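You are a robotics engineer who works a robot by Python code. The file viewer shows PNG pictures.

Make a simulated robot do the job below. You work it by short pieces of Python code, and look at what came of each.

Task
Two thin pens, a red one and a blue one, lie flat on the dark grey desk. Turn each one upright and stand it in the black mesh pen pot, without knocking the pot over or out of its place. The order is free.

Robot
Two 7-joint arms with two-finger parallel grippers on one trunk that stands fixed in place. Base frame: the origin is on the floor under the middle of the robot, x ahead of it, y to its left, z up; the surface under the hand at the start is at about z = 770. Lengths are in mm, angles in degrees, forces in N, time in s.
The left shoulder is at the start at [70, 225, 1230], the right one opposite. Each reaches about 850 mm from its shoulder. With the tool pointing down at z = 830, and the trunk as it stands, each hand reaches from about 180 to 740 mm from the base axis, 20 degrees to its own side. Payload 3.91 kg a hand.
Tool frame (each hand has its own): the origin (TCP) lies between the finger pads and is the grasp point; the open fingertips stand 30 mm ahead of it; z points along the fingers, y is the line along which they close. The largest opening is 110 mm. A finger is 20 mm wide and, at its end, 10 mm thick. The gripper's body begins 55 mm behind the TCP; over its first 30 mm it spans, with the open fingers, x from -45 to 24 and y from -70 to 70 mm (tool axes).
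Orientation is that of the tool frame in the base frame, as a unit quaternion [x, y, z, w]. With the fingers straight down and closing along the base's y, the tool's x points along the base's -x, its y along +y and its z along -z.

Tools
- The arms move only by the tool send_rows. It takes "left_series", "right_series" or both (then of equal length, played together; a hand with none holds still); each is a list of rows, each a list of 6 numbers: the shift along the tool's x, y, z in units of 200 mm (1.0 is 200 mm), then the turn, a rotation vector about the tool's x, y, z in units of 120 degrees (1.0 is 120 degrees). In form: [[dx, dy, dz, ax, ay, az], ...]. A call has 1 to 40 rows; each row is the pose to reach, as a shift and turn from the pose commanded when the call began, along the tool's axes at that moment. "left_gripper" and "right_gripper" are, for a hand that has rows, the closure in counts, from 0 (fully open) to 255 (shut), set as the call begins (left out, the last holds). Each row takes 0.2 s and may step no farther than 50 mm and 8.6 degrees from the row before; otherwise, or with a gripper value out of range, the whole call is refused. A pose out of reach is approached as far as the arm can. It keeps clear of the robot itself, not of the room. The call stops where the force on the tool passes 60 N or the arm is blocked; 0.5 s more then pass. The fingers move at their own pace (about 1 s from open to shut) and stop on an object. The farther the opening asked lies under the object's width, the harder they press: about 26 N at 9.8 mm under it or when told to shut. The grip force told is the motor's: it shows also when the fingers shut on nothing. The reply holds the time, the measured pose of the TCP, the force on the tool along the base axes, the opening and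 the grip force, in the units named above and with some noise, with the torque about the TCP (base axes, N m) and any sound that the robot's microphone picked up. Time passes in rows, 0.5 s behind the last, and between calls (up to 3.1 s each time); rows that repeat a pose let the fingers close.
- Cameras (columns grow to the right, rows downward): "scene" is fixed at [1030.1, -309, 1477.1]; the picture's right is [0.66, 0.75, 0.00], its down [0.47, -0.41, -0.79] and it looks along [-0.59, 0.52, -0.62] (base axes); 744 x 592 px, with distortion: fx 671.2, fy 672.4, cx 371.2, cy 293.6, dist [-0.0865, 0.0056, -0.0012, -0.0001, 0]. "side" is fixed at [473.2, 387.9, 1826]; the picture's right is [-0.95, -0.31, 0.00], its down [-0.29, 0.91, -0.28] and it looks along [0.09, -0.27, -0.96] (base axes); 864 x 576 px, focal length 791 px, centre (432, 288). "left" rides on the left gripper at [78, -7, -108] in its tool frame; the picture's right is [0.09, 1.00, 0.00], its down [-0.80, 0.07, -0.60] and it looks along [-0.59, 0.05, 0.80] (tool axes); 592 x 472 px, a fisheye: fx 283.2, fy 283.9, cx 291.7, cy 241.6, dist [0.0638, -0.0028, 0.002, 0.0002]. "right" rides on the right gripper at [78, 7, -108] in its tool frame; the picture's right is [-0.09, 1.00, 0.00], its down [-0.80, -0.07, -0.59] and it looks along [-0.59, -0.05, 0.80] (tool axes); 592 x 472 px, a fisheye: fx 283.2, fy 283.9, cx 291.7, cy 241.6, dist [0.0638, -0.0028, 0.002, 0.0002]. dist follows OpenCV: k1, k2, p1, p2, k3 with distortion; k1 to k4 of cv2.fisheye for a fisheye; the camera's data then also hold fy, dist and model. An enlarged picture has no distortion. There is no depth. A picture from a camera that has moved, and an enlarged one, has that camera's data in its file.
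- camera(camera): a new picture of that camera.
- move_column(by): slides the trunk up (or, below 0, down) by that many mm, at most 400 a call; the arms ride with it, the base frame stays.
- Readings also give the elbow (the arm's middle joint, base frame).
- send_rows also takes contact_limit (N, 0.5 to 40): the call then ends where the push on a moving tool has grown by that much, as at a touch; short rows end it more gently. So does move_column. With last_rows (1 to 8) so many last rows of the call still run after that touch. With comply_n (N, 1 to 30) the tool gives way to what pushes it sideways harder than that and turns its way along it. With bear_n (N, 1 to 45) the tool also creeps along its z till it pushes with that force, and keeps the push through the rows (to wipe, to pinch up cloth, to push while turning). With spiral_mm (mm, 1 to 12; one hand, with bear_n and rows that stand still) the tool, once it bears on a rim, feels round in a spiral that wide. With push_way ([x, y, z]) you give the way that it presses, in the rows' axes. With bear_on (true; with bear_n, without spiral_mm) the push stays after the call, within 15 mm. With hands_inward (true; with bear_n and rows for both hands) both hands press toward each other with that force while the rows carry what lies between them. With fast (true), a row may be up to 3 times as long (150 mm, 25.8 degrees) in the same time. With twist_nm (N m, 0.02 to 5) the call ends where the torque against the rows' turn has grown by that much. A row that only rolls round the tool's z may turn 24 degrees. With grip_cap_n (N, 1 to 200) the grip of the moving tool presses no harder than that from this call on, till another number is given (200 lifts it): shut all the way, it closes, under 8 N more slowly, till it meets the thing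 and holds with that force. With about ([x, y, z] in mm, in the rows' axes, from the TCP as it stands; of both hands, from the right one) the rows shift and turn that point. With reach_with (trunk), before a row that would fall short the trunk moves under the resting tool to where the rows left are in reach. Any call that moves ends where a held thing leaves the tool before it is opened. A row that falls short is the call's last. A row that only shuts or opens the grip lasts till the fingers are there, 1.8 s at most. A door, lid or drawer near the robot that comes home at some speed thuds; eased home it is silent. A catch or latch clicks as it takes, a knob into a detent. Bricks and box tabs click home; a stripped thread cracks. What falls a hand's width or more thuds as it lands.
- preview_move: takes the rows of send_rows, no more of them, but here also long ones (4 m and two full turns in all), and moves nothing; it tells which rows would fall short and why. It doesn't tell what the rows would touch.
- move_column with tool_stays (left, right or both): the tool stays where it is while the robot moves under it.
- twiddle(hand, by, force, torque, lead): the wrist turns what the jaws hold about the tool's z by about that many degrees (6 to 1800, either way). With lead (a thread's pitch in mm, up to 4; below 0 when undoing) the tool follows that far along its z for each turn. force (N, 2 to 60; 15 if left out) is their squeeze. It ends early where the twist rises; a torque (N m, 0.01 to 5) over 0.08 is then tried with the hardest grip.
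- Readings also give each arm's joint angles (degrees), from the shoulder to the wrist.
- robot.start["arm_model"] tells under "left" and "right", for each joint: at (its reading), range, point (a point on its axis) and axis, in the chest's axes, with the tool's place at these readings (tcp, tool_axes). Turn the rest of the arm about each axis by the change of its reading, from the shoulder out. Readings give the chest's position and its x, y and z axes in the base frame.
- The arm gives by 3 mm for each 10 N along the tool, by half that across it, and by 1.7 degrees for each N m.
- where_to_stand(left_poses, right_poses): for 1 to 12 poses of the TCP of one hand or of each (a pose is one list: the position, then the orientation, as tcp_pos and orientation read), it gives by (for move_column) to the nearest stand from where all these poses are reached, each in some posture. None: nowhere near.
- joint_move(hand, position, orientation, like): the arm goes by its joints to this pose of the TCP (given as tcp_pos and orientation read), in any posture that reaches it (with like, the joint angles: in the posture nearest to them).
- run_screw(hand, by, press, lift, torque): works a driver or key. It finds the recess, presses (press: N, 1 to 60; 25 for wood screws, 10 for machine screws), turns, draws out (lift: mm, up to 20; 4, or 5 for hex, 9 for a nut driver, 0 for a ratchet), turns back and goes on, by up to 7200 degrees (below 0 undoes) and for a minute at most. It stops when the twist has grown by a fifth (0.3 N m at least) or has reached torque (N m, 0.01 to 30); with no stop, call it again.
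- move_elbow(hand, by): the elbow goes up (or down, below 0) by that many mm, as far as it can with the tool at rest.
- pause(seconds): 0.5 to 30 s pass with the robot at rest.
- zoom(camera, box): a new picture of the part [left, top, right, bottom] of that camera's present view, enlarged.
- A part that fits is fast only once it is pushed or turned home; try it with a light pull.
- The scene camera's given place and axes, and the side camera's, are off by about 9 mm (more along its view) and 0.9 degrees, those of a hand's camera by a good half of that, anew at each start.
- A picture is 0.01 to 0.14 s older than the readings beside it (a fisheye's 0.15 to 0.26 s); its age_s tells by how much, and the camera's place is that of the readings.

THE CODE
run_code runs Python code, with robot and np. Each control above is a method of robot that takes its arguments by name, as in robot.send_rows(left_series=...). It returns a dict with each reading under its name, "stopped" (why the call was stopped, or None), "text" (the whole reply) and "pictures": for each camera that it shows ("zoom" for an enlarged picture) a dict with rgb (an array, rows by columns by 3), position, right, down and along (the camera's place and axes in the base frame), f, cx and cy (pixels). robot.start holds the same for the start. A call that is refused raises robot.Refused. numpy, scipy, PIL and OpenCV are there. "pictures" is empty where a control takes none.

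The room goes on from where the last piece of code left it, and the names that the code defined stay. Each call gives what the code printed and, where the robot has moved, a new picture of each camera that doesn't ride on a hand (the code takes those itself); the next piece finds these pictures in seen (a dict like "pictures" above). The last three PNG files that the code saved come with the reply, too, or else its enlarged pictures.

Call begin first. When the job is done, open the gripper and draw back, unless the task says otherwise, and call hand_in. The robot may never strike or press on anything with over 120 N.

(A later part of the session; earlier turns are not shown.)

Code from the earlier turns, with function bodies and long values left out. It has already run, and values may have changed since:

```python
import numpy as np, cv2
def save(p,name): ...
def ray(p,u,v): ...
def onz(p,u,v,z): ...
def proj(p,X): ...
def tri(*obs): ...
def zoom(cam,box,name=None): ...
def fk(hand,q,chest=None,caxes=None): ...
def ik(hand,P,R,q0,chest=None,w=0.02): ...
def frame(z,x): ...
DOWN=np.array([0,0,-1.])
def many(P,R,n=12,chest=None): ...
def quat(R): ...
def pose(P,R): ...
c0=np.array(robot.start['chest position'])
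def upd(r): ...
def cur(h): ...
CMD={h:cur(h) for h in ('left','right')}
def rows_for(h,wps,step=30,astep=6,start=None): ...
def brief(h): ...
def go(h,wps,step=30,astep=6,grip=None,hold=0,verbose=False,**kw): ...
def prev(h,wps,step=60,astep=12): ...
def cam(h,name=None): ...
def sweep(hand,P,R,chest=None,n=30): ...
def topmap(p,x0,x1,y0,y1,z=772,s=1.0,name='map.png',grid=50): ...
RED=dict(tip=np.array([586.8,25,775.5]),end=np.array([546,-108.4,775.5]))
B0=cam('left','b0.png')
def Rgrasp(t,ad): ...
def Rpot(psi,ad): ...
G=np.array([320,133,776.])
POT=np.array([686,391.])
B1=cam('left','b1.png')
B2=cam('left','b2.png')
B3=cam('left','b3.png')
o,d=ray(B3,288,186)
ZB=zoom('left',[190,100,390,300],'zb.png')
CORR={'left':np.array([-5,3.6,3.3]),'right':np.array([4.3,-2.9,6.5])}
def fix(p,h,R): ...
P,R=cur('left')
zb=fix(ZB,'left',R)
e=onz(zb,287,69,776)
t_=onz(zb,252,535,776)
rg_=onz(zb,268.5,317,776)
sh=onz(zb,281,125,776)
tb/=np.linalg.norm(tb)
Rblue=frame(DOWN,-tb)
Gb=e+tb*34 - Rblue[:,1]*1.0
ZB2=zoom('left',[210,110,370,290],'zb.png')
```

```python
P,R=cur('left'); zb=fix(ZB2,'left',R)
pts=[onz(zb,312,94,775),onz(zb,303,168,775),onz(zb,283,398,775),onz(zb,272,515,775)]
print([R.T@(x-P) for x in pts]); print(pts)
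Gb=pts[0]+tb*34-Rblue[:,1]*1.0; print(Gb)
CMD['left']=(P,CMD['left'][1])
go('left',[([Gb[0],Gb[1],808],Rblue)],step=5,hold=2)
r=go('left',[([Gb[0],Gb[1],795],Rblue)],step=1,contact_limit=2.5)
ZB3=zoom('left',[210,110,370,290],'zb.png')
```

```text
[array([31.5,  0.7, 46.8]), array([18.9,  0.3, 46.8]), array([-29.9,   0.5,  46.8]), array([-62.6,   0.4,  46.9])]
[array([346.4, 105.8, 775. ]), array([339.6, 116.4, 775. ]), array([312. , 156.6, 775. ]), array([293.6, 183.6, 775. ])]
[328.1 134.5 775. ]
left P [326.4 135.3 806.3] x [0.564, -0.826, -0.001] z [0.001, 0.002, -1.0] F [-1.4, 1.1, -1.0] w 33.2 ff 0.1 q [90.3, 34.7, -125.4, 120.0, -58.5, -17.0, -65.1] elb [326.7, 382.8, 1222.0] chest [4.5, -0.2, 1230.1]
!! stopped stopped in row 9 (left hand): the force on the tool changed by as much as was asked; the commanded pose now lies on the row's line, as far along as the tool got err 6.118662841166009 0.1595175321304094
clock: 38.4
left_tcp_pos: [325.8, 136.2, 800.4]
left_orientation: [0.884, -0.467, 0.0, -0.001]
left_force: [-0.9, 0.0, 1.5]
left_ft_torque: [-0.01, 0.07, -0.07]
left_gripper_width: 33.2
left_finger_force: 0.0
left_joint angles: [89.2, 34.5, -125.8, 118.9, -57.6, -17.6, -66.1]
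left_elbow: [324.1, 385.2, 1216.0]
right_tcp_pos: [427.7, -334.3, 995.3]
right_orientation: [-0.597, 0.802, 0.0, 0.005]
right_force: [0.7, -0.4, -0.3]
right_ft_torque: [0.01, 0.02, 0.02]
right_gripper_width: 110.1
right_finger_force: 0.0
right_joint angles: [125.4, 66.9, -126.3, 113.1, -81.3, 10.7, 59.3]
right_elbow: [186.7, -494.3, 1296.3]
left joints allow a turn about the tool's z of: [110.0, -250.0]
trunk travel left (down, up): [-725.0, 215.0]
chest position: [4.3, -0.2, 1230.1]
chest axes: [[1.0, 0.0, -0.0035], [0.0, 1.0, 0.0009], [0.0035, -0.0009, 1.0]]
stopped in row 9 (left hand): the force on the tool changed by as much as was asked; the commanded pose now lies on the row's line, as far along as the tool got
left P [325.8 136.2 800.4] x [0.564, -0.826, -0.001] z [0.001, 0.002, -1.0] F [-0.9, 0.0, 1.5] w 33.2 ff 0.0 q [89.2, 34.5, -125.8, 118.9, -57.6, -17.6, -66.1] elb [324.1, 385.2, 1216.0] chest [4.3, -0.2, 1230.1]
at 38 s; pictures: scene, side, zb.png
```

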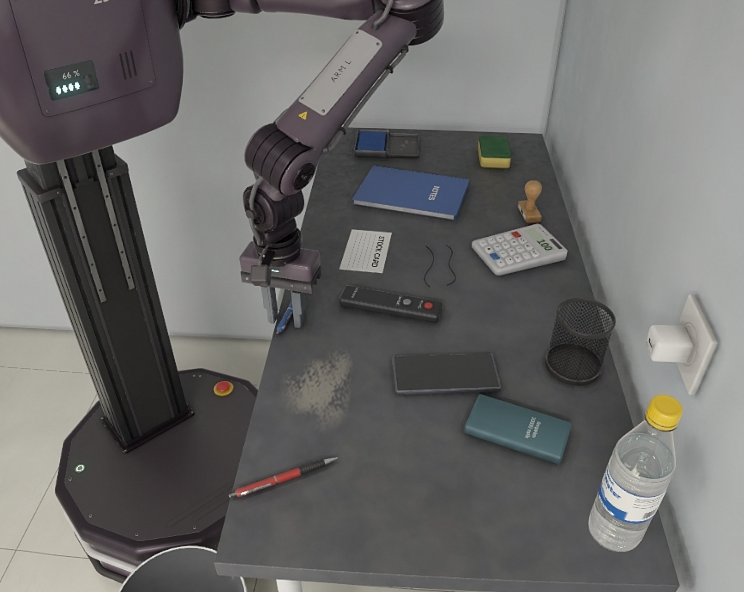

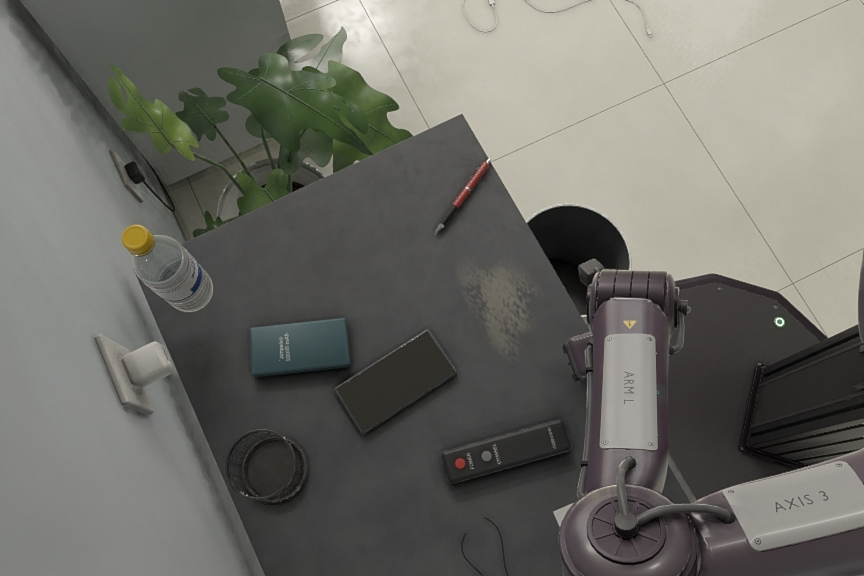

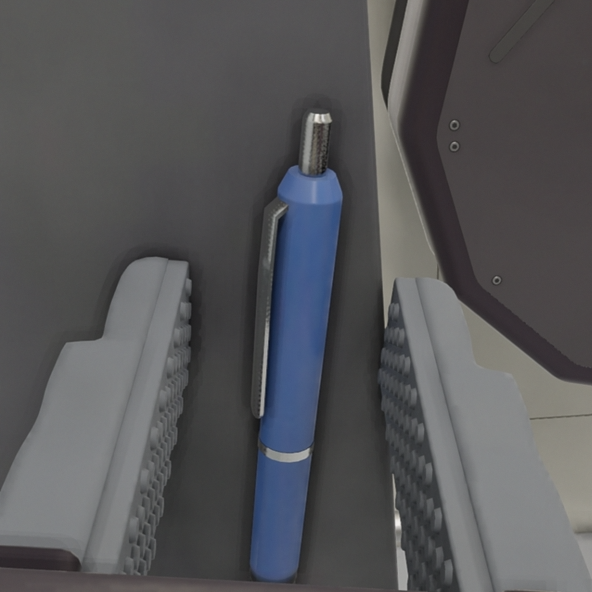

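```python
P,R=cur('left')
CMD['left']=(P,Rblue)
Pg=P+Rblue[:,0]*3+[0,0,0.9]
go('left',[(P+[0,0,0.9],Rblue),(Pg,Rblue)],hold=2)
r=go('left',[(Pg,Rblue)],grip=255,hold=10,grip_cap_n=7)
ZB4=zoom('left',[210,110,370,290],'zb.png')
```

```text
left P [327.8 132.2 800.1] x [0.564, -0.826, -0.001] z [0.001, 0.002, -1.0] F [0.5, -0.6, 0.3] w 33.2 ff 0.1 q [89.2, 33.9, -125.4, 118.5, -57.9, -17.2, -65.7] elb [329.5, 379.3, 1216.2] chest [4.5, -0.2, 1230.0]
left P [328.1 132.5 800.6] x [0.564, -0.826, -0.004] z [0.0, 0.004, -1.0] F [0.3, -0.1, 0.3] w 11.5 ff 8.6 q [89.2, 33.9, -125.4, 118.5, -58.0, -17.1, -65.7] elb [329.5, 379.3, 1216.2] chest [4.5, -0.2, 1230.1]
at 43 s; pictures: scene, side, zb.png
```

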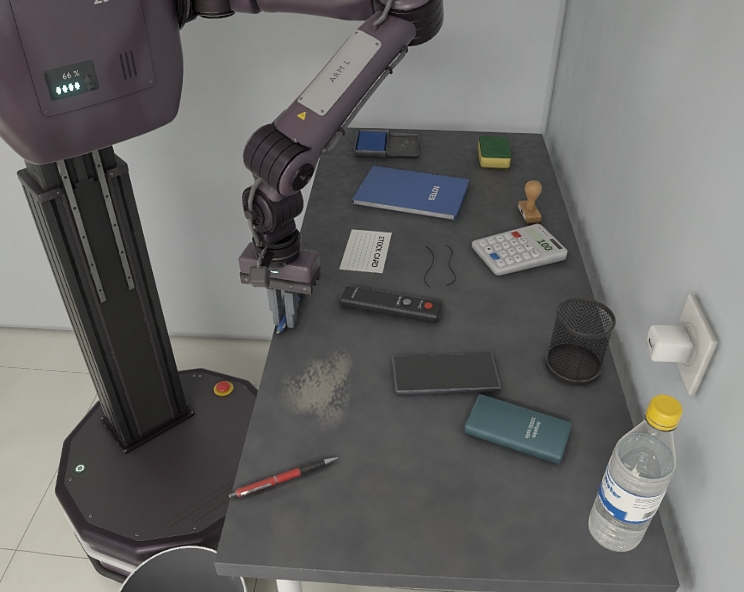

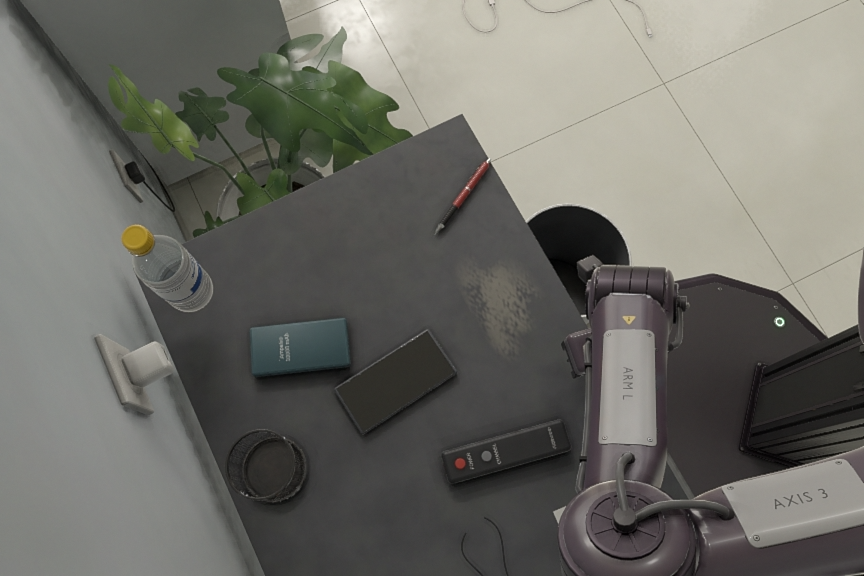

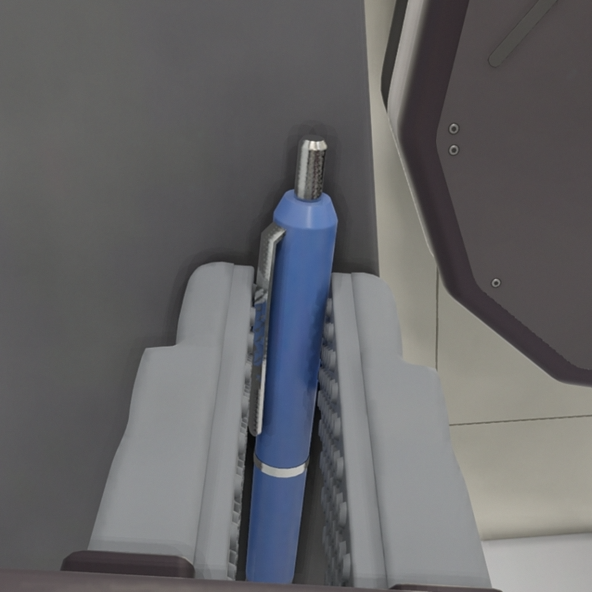

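```python
r=go('left',[(Pg,Rblue)],grip=255,hold=6,grip_cap_n=15)
go('left',[(Pg+[0,0,8],Rblue),(Pg+[22,15,16],Rblue)],step=4,hold=4)
ZB5=zoom('left',[210,110,370,290],'zb.png')
Zs=zoom('scene',[240,260,350,360],'zs.png')
```

```text
left P [327.8 132.1 800. ] x [0.564, -0.826, -0.004] z [0.0, 0.004, -1.0] F [0.1, -0.7, 1.2] w 10.9 ff 13.4 q [89.1, 33.8, -125.3, 118.4, -58.0, -17.1, -65.7] elb [328.0, 377.5, 1214.1] chest [4.5, -0.2, 1230.1]
left P [348.6 147.5 817.8] x [0.564, -0.826, -0.004] z [0.0, 0.004, -1.0] F [-0.1, 0.3, -0.1] w 10.9 ff 12.8 q [92.3, 37.2, -124.6, 118.0, -59.3, -13.5, -69.1] elb [319.8, 393.9, 1228.9] chest [4.5, -0.1, 1230.1]
at 48 s; pictures: scene, side, zb.png, zs.png
```

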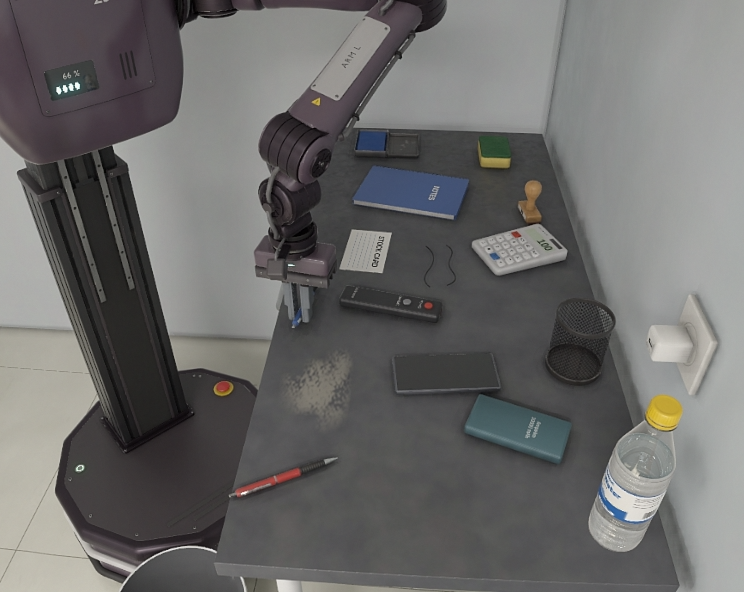

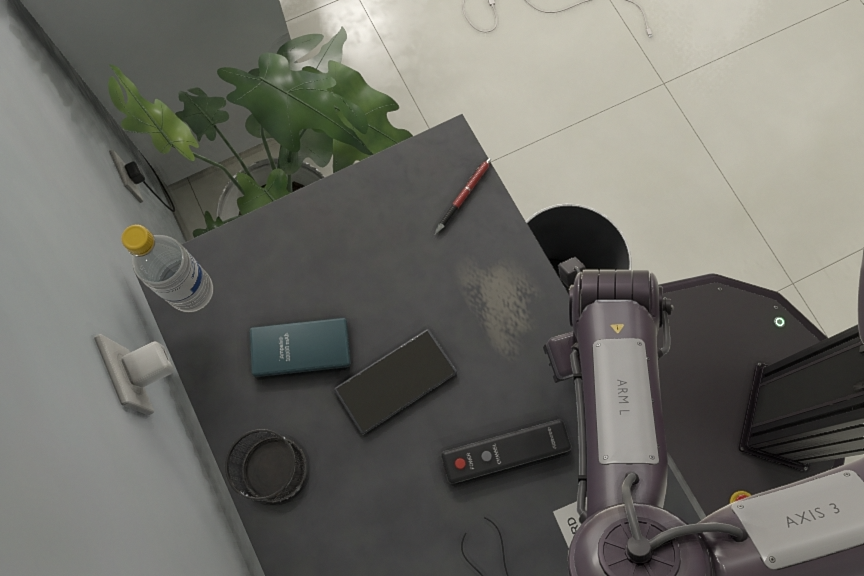

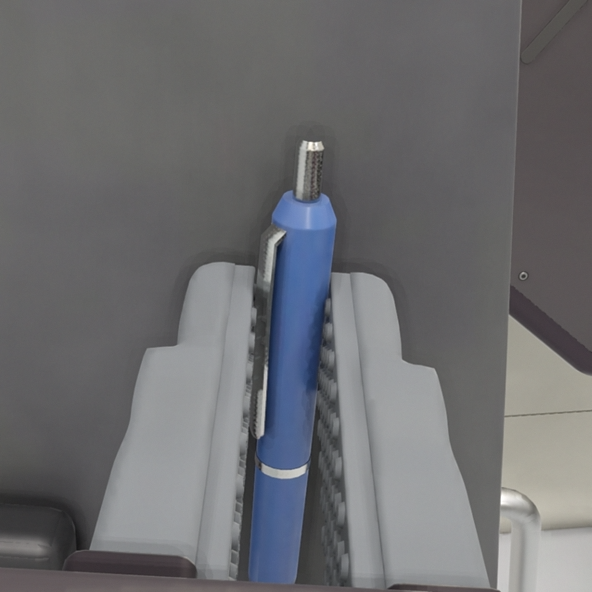

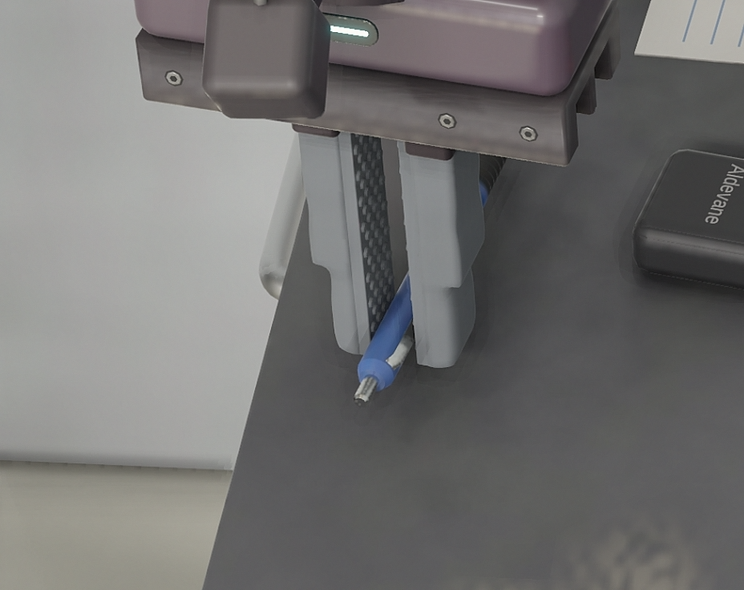

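```python
Rp=Rpot(10,0)
w=[([375,170,900],Rblue),([420,220,960],Rblue),([570,350,1010],Rp)]
r=prev('left',w+[(np.r_[POT,1010]-25*Rp[:,2],Rp),(np.r_[POT,880]-25*Rp[:,2],Rp)],step=50,astep=8)
if 'every row' in r['text']:
    go('left',w[:2],step=15)
    go('left',w[2:],step=15,astep=4.5,hold=2)
    C1=cam('left','c1.png')
```

```text
23 every row is in reach
left P [420.9 219.4 959.8] x [0.564, -0.826, -0.004] z [0.0, 0.004, -1.0] F [0.1, -0.5, -1.0] w 10.9 ff 13.2 q [113.4, 51.3, -118.6, 117.8, -74.6, 7.9, -81.7] elb [259.8, 446.4, 1298.4] chest [4.9, -0.2, 1226.4]
left P [ 569.7  349.  1010.1] x [-0.001, -0.0, 1.0] z [0.984, 0.177, 0.001] F [-0.4, 0.1, 0.6] w 10.9 ff 13.5 q [70.4, 70.7, -120.1, 110.6, 64.4, -39.1, -118.6] elb [175.2, 500.8, 1184.1] chest [4.2, -0.9, 1232.6]
at 56 s; pictures: scene, side, c1.png
```

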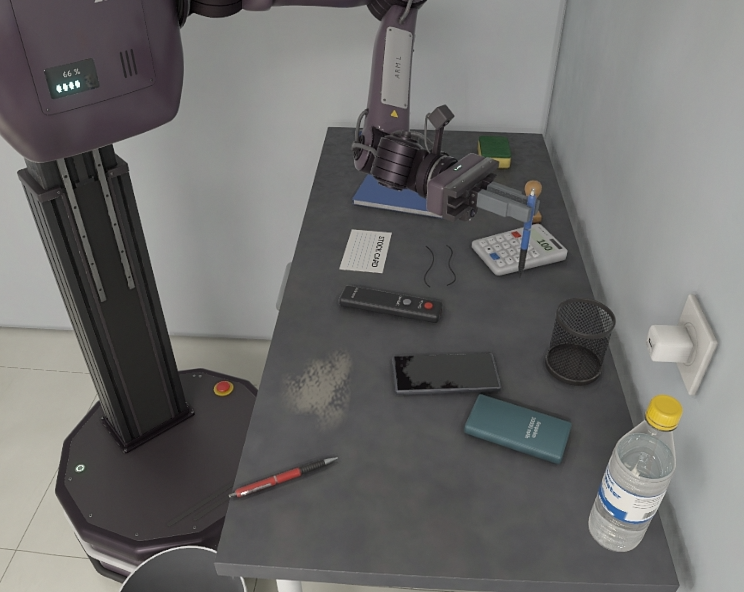

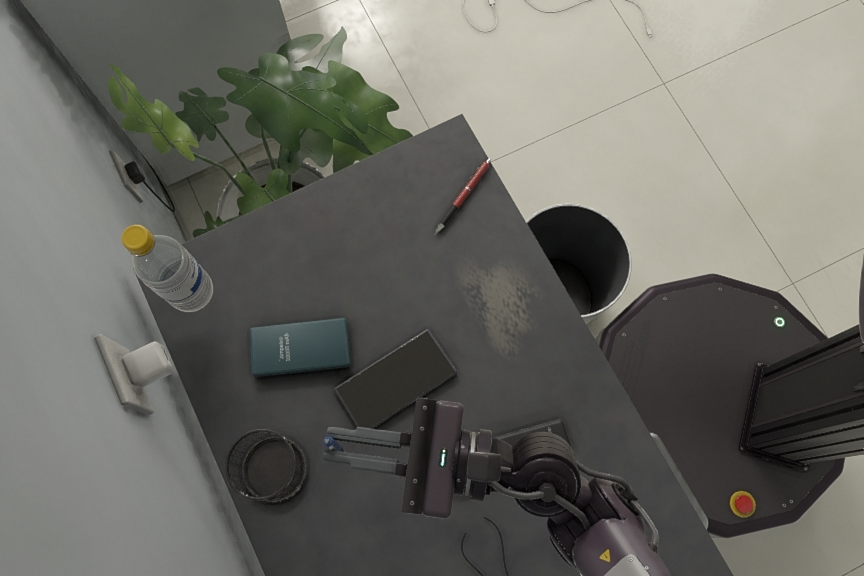

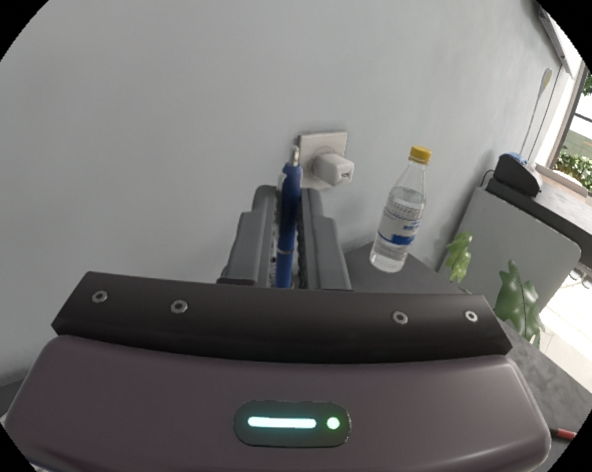

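```python
S1=zoom('scene',[470,170,690,400],'s1.png')
S2=zoom('side',[210,400,390,520],'s2.png')
P,R=cur('left')
for nm,loc in (('end',[33,0,25]),('tip',[-110,0,25])):
    X=P+R@loc; print(nm,X,proj(S1,X),proj(S2,X))
print(S1['rgb'].shape,S2['rgb'].shape)
```

```text
end [ 594.3  353.4 1043.1] [247.2  58.9] [550.2 213.2]
tip [594.5 353.4 900.1] [209.6 280.5] [627.3 267.3]
(590, 744, 3) (576, 864, 3)
at 56 s; pictures: s1.png, s2.png
```

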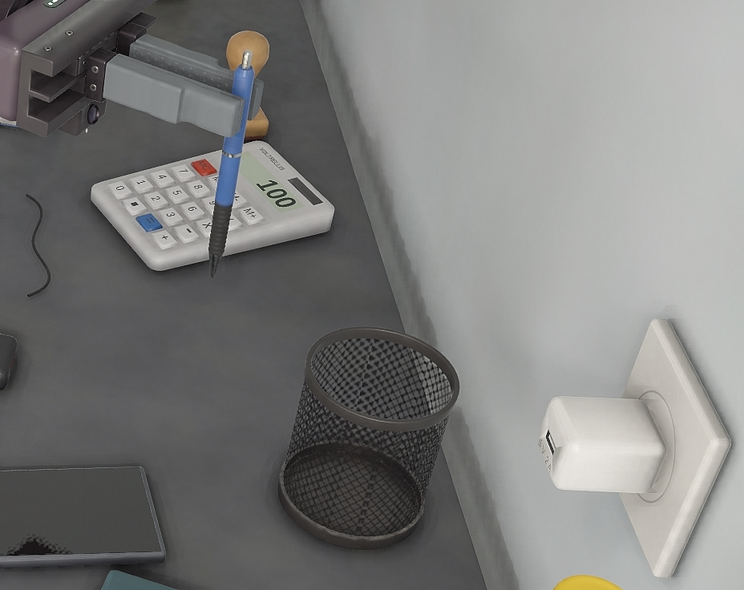

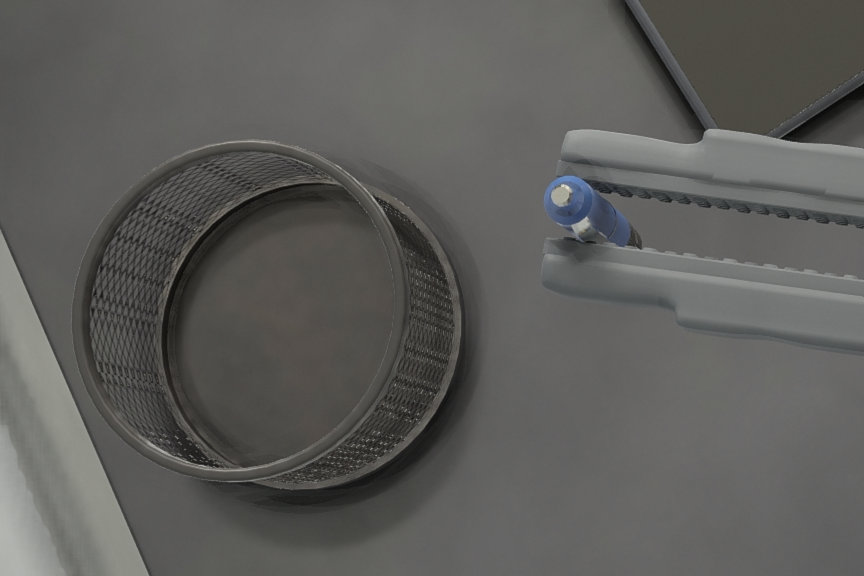

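```python
print('pen end',tri((S1,248,53),(S2,561,195)))
Xr,_=tri((S1,382-2,374+2),(S2,241-11,310.5+18)); print('rim',Xr,_)
print('rim raw',tri((S1,382,374),(S2,241,310.5)))
print('rim dia',np.linalg.norm(onz(S2,241,140,Xr[2])-onz(S2,241,481,Xr[2])),'inner',np.linalg.norm(onz(S2,241,153,Xr[2])-onz(S2,241,468,Xr[2])))
print('bottom',onz(S1,352-2,497+2,772),onz(S2,312-11,337+18,777))
POT=Xr[:2].copy()
TIP=np.array([-109,0,25.])
def tcp_for_tip(tip,R): return np.array(tip,float)-R@TIP
go('left',[(tcp_for_tip([POT[0],POT[1],895],Rp),Rp)],step=10,hold=3)
S1=zoom('scene',[510,190,690,400],'s1.png')
S2=zoom('side',[170,400,350,520],'s2.png')
```

```text
pen end (array([ 594.1,  350.5, 1047.6]), [1.7, 1.7])
rim [687.5 396.2 864.5] [0.1, 0.1]
rim raw (array([687.7, 392.5, 868.2]), [2.1, 2.1])
rim dia 82.73621182359057 inner 76.42617841600622
bottom [690.1 393.3 772. ] [686.4 397.6 777. ]
!! stopped stopped in row 12 (left hand): the held thing left the tool; the commanded pose is now the measured one err 6.913024364827578 0.2916914312088372
clock: 59.2
left_tcp_pos: [656.3, 389.9, 1004.5]
left_orientation: [0.703, 0.062, 0.706, -0.063]
left_force: [-0.3, -0.2, -0.4]
left_ft_torque: [-0.01, 0.01, -0.02]
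left_gripper_width: 0.1
left_finger_force: 6.8
left_joint angles: [74.9, 64.9, -116.8, 92.4, 46.6, -35.9, -100.1]
left_elbow: [208.8, 487.7, 1186.8]
right_tcp_pos: [426.2, -332.3, 996.6]
right_orientation: [-0.597, 0.802, 0.0, 0.005]
right_force: [0.0, 0.6, 0.8]
right_ft_torque: [0.0, -0.02, -0.01]
right_gripper_width: 110.1
right_finger_force: 0.0
right_joint angles: [125.5, 67.0, -126.3, 113.1, -81.3, 10.7, 59.3]
right_elbow: [185.4, -495.0, 1297.4]
left joints allow a turn about the tool's z of: [80.0, -290.0]
trunk travel left (down, up): [-725.0, 215.0]
chest position: [5.3, -0.1, 1230.4]
chest axes: [[1.0, 0.0, -0.0035], [0.0, 1.0, -0.0001], [0.0035, 0.0001, 1.0]]
heard: thud
stopped in row 12 (left hand): the held thing left the tool; the commanded pose is now the measured one
left P [ 656.3  389.9 1004.5] x [-0.004, -0.002, 1.0] z [0.984, 0.176, 0.004] F [-0.3, -0.2, -0.4] w 0.1 ff 6.8 q [74.9, 64.9, -116.8, 92.4, 46.6, -35.9, -100.1] elb [208.8, 487.7, 1186.8] chest [5.3, -0.1, 1230.4]
at 59 s; pictures: scene, side, s1.png, s2.png
```

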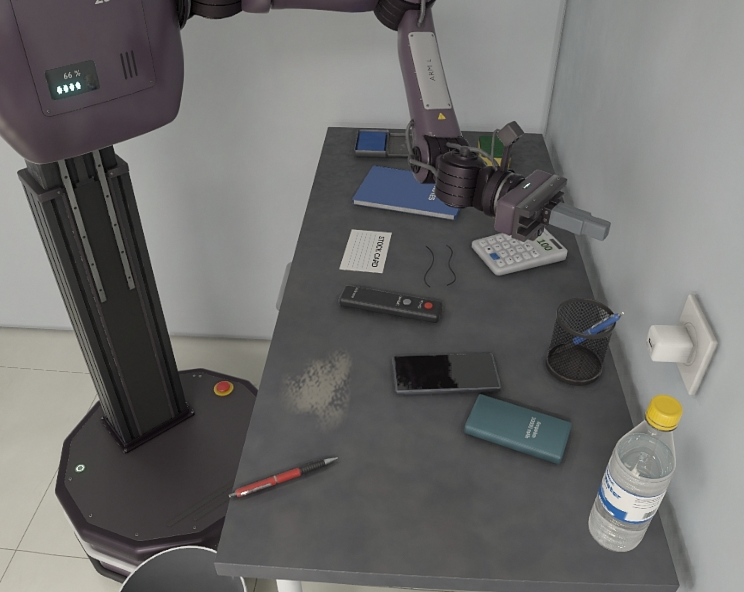

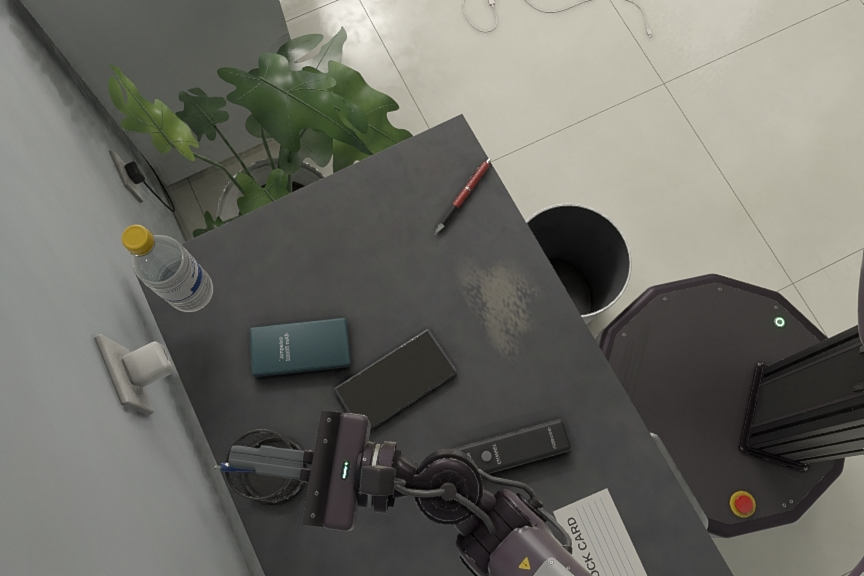

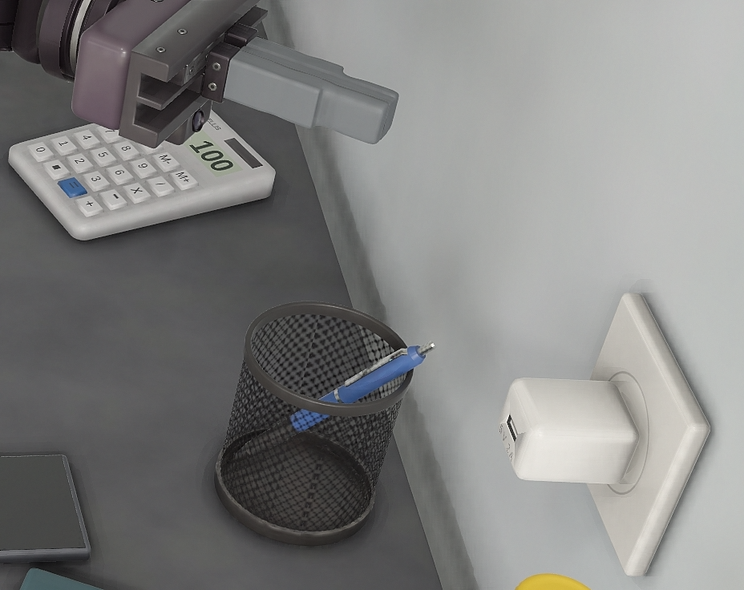

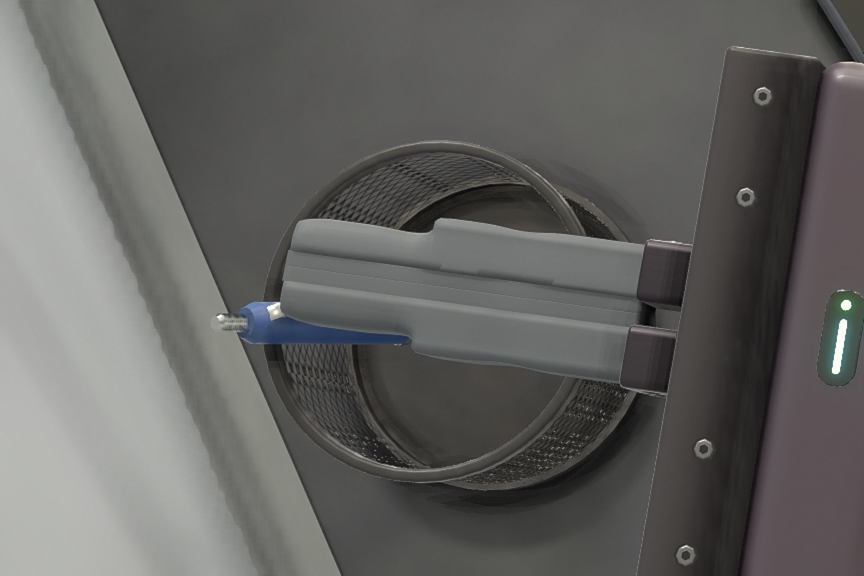

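```python
go('left',[([520,330,1020],Rp)],step=20,grip=120,hold=2)
S1=zoom('scene',[525,285,645,395],'s1.png')
S2=zoom('side',[190,410,340,520],'s2.png')
```

```text
left P [ 520.1  328.  1021.5] x [0.004, 0.0, 1.0] z [0.985, 0.175, -0.004] F [0.0, -0.4, -0.3] w 58.4 ff 0.0 q [63.9, 73.8, -117.5, 121.2, 73.7, -38.3, -130.9] elb [154.3, 507.9, 1179.9] chest [5.0, -0.2, 1230.8]
at 61 s; pictures: scene, side, s1.png, s2.png
```

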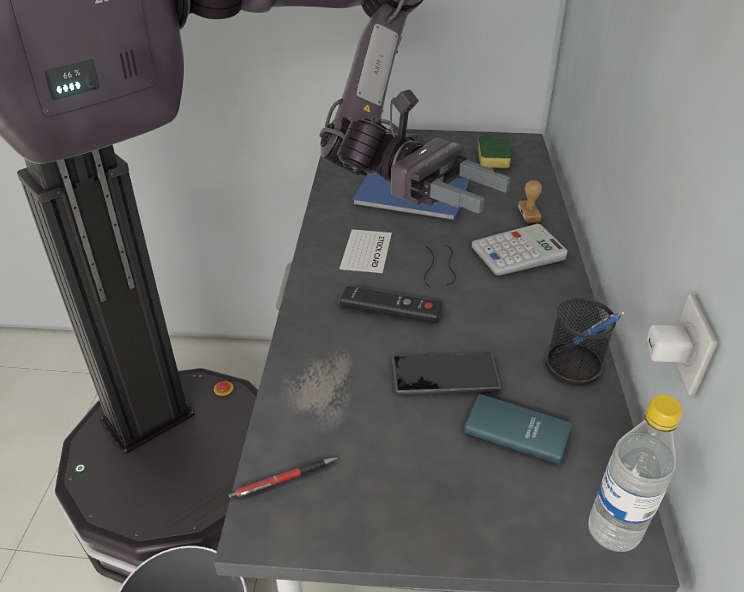

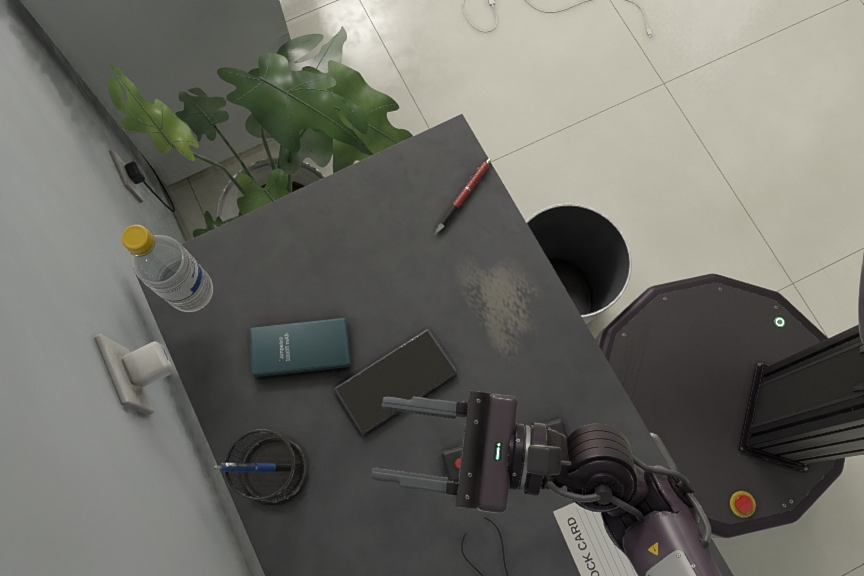

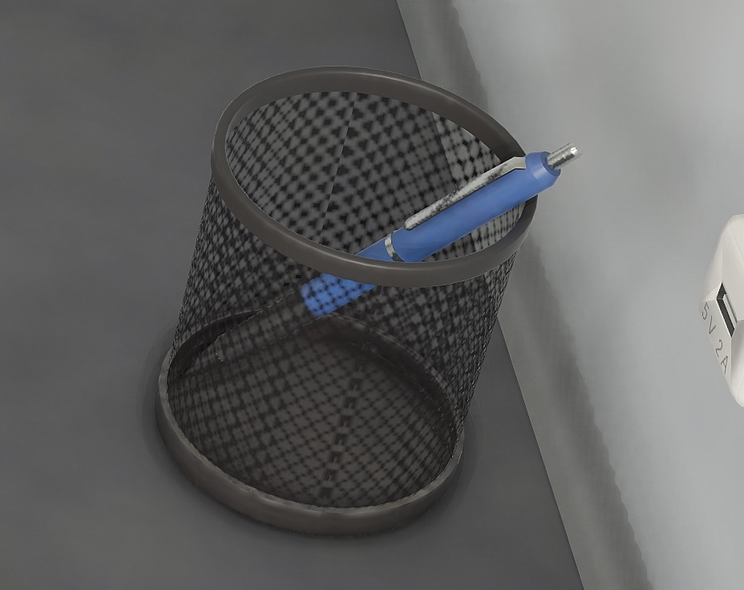

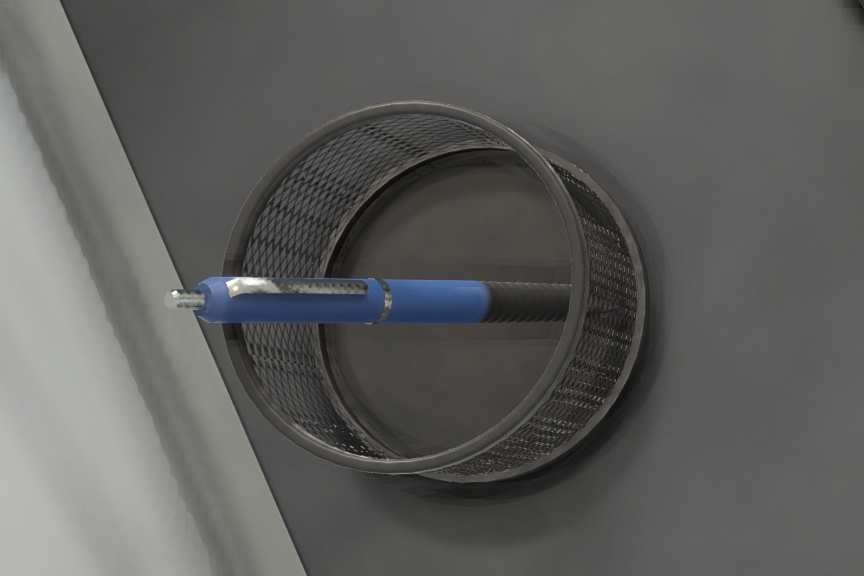

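```python
e,_=tri((S1,576,151),(S2,170,299)); m,_2=tri((S1,310,303),(S2,486,302)); d=(e-m)/np.linalg.norm(e-m)
print(e,_,m,_2,'lean',np.degrees(np.arccos(d[2])),'azim',np.degrees(np.arctan2(d[1],d[0])),'tip',e-143*d)
tr=RED['tip']-RED['end']; tr/=np.linalg.norm(tr); Rred=frame(DOWN,-tr)
Gr=RED['end']+tr*68; print(Gr)
for dz in (-100,-150,-200,-250):
    print(dz); sweep('left',Gr+[0,0,25],Rred,c0+[0,0,dz],10)
print(robot.where_to_stand(left_poses=[pose(Gr+[0,0,25],Rred),pose(Gr+[0,0,100],Rred)])['text'])
prev('left',[([450,220,1000],Rblue),([500,150,1020],Rred)])
```

```text
[731.4 410.9 890.8] [2.1, 2.1] [680.6 390.6 815.5] [2.7, 2.7] lean 35.99939781795101 azim 21.801052822212235 tip [653.4 379.7 775.1]
[565.9 -43.4 775.5]
-100
     [  37.9  -20.   -14.6   62.2  -23.9 -105.3  119.9] elbow [256.9 118.3 921.4]
     [  39.6  -17.3  -30.4   61.5   28.3 -105.4   79.4] elbow [263.5 126.8 923.3]
     [  86.2  -10.6 -100.5   38.2  -81.     5.3 -147.4] elbow [ 359.7  150.8 1107.7]
     [  93.   -11.4 -117.1   45.1  -71.7   21.3 -137.8] elbow [ 360.   149.  1136.6]
     [ 106.   -16.2 -144.    58.3  -41.9   41.1 -111.5] elbow [ 347.5  130.4 1193.6]
-150
     [  39.9  -19.8  -19.6   67.5   -4.6 -111.4  104.8] elbow [263.5 117.5 878.1]
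     [  41.9  -17.2  -28.4   66.5   19.3 -111.8   87.1] elbow [271.9 127.6 881.1]
     [  95.    -9.5 -106.7   44.8  -81.    15.8 -142.2] elbow [ 361.4  157.  1100.2]
     [ 111.1  -14.  -138.5   60.3  -48.8   42.7 -115.6] elbow [ 343.4  140.2 1170. ]
-200
     [ 103.2   -9.7 -111.4   48.1  -81.    25.3 -139.6] elbow [ 355.9  156.5 1090.1]
-250
     [ 111.   -11.2 -116.3   48.9  -81.    35.3 -139. ] elbow [ 344.1  150.  1076.5]
     [ 125.7  -14.6 -141.7   64.7  -42.9   55.3 -109.9] elbow [ 311.6  138.1 1135.6]
by: -200.0
14 every row is in reach
at 61 s; pictures: scene, side
```

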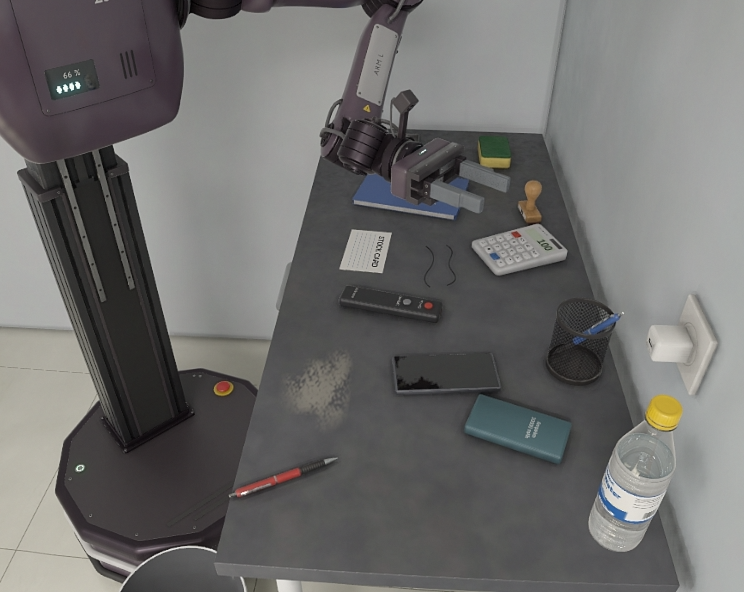

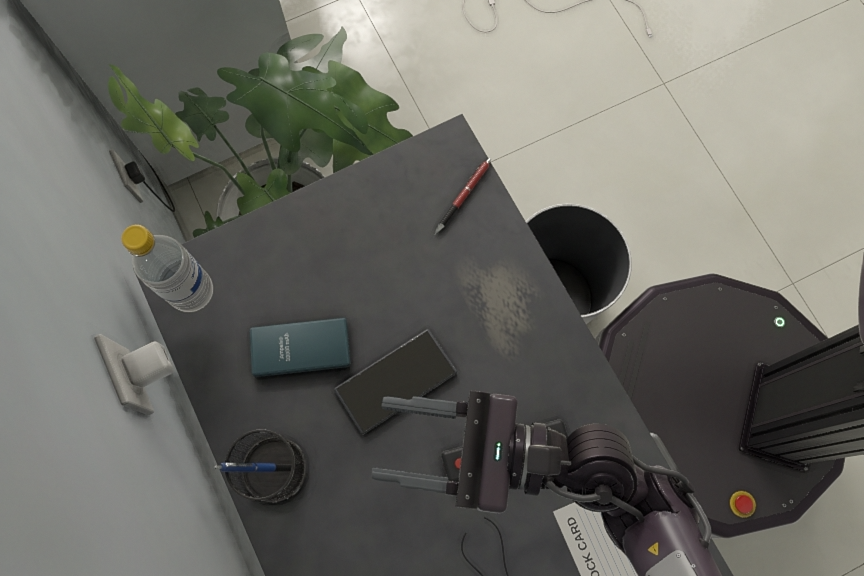

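```python
go('left',[([450,220,1000],Rblue),([500,150,1040],Rred)],step=25,astep=5,grip=178,hold=1)
r=upd(robot.move_column(by=-150)); print(r['stopped'])
CMD['left']=(cur('left')[0],Rred); CMD['right']=cur('right'); brief('left'); brief('right')
prev('left',[(Gr+[0,0,100],Rred),(Gr+[0,0,22],Rred)],step=30)
```

```text
left P [ 500.7  150.9 1040.8] x [-0.292, -0.956, -0.0] z [0.003, -0.0, -1.0] F [0.1, 0.1, -0.5] w 33.1 ff 0.1 q [123.4, 29.9, -121.6, 98.9, -72.0, 25.7, -131.8] elb [302.9, 359.7, 1367.8] chest [5.3, -1.2, 1231.5]
None
left P [499.8 150.6 891.5] x [-0.292, -0.956, -0.0] z [0.003, -0.0, -1.0] F [0.0, -0.8, 1.4] w 33.1 ff 0.1 q [124.0, 29.8, -122.0, 99.0, -71.7, 26.2, -131.7] elb [300.6, 359.8, 1221.3] chest [3.9, -0.6, 1079.9]
right P [ 425.8 -332.9  847.4] x [-0.287, -0.958, -0.011] z [0.008, 0.009, -1.0] F [0.6, -0.8, -0.4] w 110.1 ff 0.1 q [126.0, 66.7, -126.7, 113.1, -81.3, 11.0, 59.4] elb [188.1, -494.9, 1148.2] chest [3.9, -0.6, 1079.9]
10 every row is in reach
at 72 s; pictures: scene, side
```

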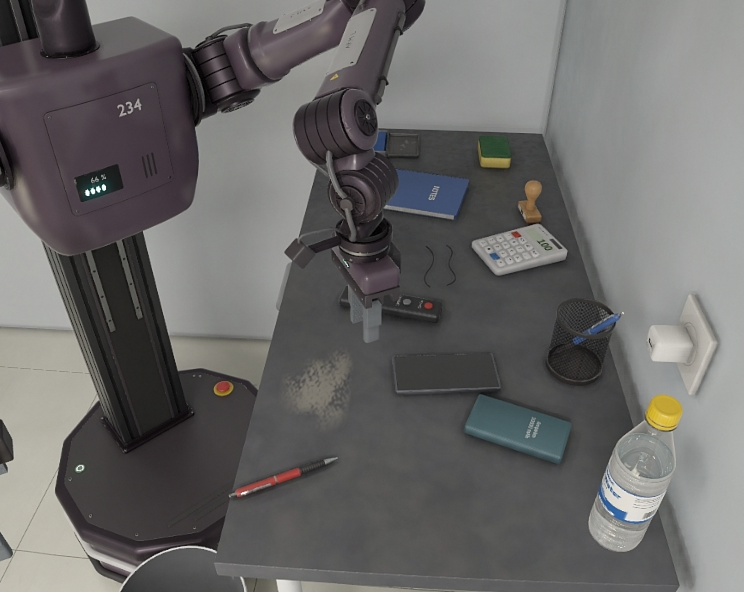

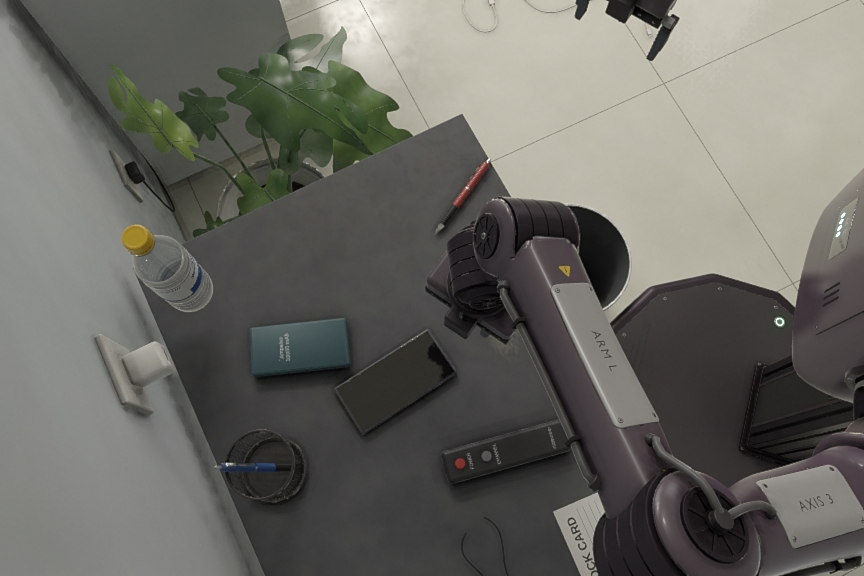

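```python
go('left',[(Gr+[0,0,100],Rred),(Gr+[0,0,55],Rred)],step=15,hold=3)
D1=cam('left','d1.png')
ZD=zoom('left',[200,90,380,290],'zd.png')
Rp2=Rpot(21,0)
prev('left',[(Gr+[0,0,25],Rred),(Gr+[0,0,80],Rred),([530,170,900],Rred),([570,340,970],Rp2),(np.r_[POT,965]-25*Rp2[:,2],Rp2),(np.r_[POT,878]-25*Rp2[:,2],Rp2)],step=40,astep=8)
```

```text
left P [566.5 -44.8 830.7] x [-0.292, -0.956, -0.0] z [0.003, -0.0, -1.0] F [0.1, 0.5, 0.0] w 33.1 ff 0.0 q [108.1, -9.8, -123.3, 56.5, -68.2, 34.3, -129.2] elb [352.9, 156.6, 1159.0] chest [5.6, -0.1, 1078.3]
33 every row is in reach
at 76 s; pictures: scene, side, d1.png, zd.png
```

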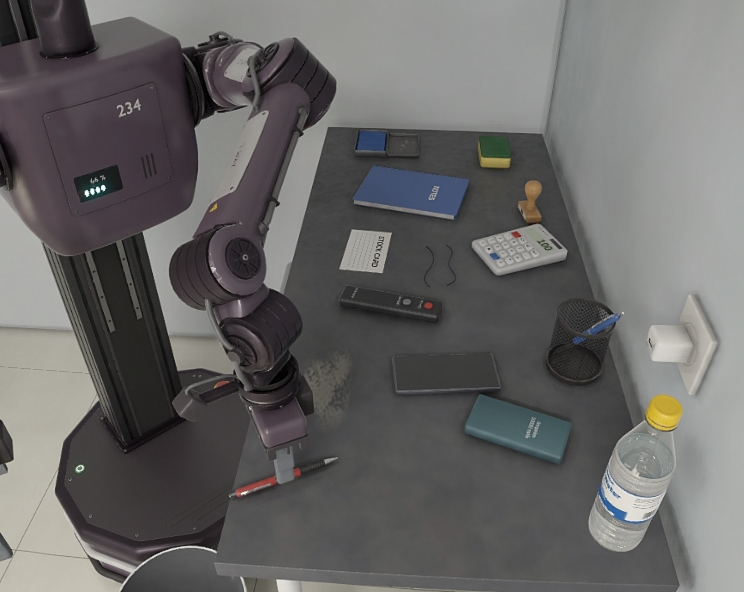

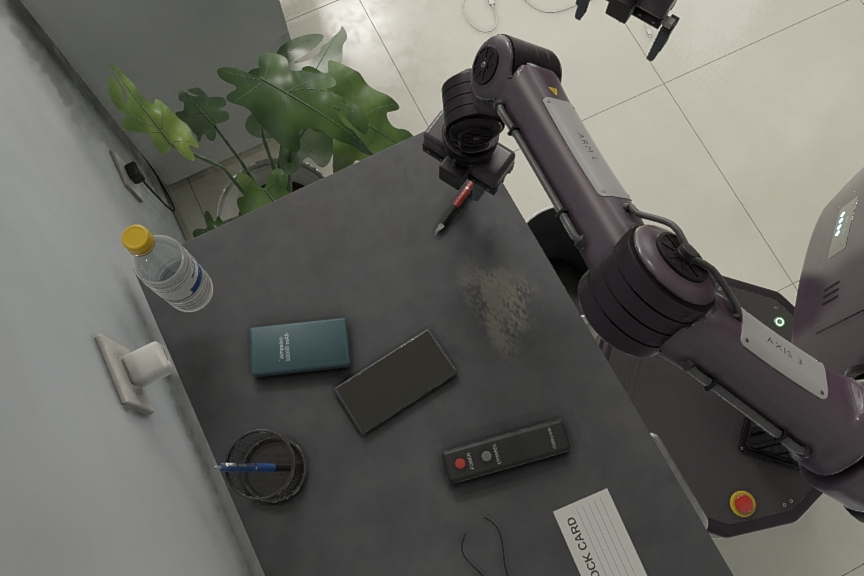

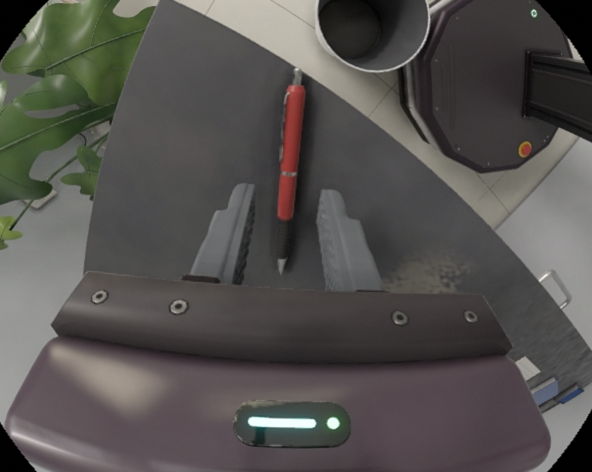

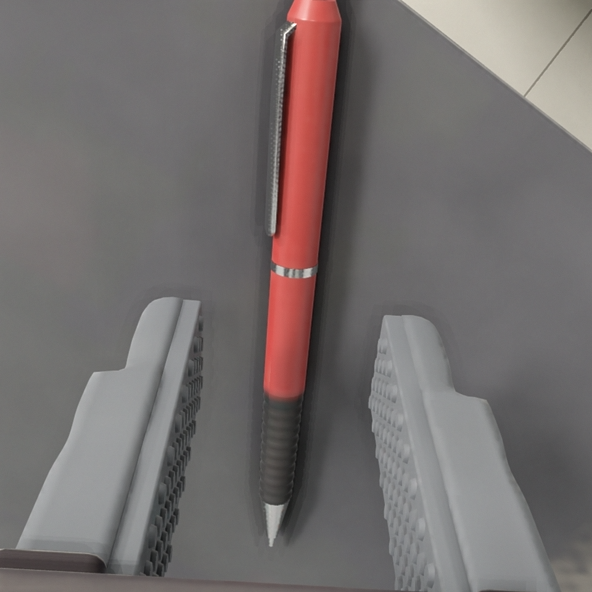

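```python
P,R=cur('left'); zd=fix(ZD,'left',R); d1=fix(D1,'left',R)
pts=dict(end=onz(d1,298,68,775),sh=onz(zd,314,25,775),clip=onz(zd,271,236,776),ring=onz(zd,294,270,777),rub=onz(zd,284,398,777),tip=onz(zd,271,547,775))
for k,x in pts.items(): print(k,x,R.T@(x-P))
print('width',np.linalg.norm(onz(zd,268,320,775)-onz(zd,313,323,775)))
tr=pts['tip']-pts['sh']; tr[2]=0; tr/=np.linalg.norm(tr); Rred=frame(DOWN,-tr); print(np.round(tr,3).tolist())
s_clip=(pts['clip']-pts['tip'])@-tr; print('clip end from tip',s_clip,'len',(pts['end']-pts['tip'])@-tr)
Gr=pts['tip']-tr*(s_clip-14); print(Gr)
CMD['left']=(P,R)
go('left',[([Gr[0],Gr[1],808],Rred)],step=5,hold=3)
r=go('left',[([Gr[0],Gr[1],795],Rred)],step=1,contact_limit=2.5)
ZD2=zoom('left',[200,90,380,290],'zd.png')
```

```text
end [ 547.2 -108.7  775. ] [66.7 -0.1 55.7]
sh [550.9 -95.6 775. ] [53.2  0.2 55.7]
clip [567.6 -58.9 776. ] [13.2 -5.  54.7]
ring [564.3 -50.8 777. ] [ 6.4  0.5 53.7]
rub [573.7 -19.2 777. ] [-26.5   0.8  53.7]
tip [588.6  30.2 775. ] [-78.1   0.9  55.7]
width 10.385628264777784
[0.287, 0.958, 0.0]
clip end from tip 91.33406852741922 len 144.8473793341325
[566.4 -43.9 775. ]
left P [565.5 -43.6 805.6] x [-0.285, -0.958, -0.002] z [0.002, 0.001, -1.0] F [-0.9, -0.1, -0.4] w 33.1 ff 0.1 q [105.5, -9.9, -124.0, 56.1, -66.5, 32.4, -128.2] elb [356.6, 158.4, 1146.7] chest [5.7, -0.1, 1078.3]
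!! stopped stopped in row 10 (left hand): the force on the tool changed by as much as was asked; the commanded pose now lies on the row's line, as far along as the tool got err 5.152007728943145 0.1447333640437982
clock: 80.0
left_tcp_pos: [566.2, -42.7, 800.0]
left_orientation: [-0.598, 0.802, 0.0, 0.001]
left_force: [-0.2, 0.3, -0.6]
left_ft_torque: [0.0, -0.01, 0.01]
left_gripper_width: 33.1
left_finger_force: 0.0
left_joint angles: [104.8, -9.8, -124.3, 56.1, -66.0, 32.0, -128.1]
left_elbow: [356.7, 157.0, 1143.2]
right_tcp_pos: [425.9, -334.5, 846.3]
right_orientation: [-0.597, 0.802, 0.0, 0.005]
right_force: [0.0, -0.4, 0.4]
right_ft_torque: [0.0, 0.0, -0.01]
right_gripper_width: 110.1
right_finger_force: 0.0
right_joint angles: [126.0, 66.7, -126.6, 113.3, -81.3, 10.9, 59.6]
right_elbow: [188.1, -494.9, 1148.2]
left joints allow a turn about the tool's z of: [60.0, -310.0]
trunk travel left (down, up): [-574.0, 366.0]
chest position: [5.7, -0.1, 1078.2]
chest axes: [[1.0, 0.0, -0.0043], [0.0, 1.0, 0.002], [0.0043, -0.002, 1.0]]
stopped in row 10 (left hand): the force on the tool changed by as much as was asked; the commanded pose now lies on the row's line, as far along as the tool got
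left P [566.2 -42.7 800. ] x [-0.285, -0.958, -0.002] z [0.002, 0.001, -1.0] F [-0.2, 0.3, -0.6] w 33.1 ff 0.0 q [104.8, -9.8, -124.3, 56.1, -66.0, 32.0, -128.1] elb [356.7, 157.0, 1143.2] chest [5.7, -0.1, 1078.2]
at 80 s; pictures: scene, side, zd.png
```

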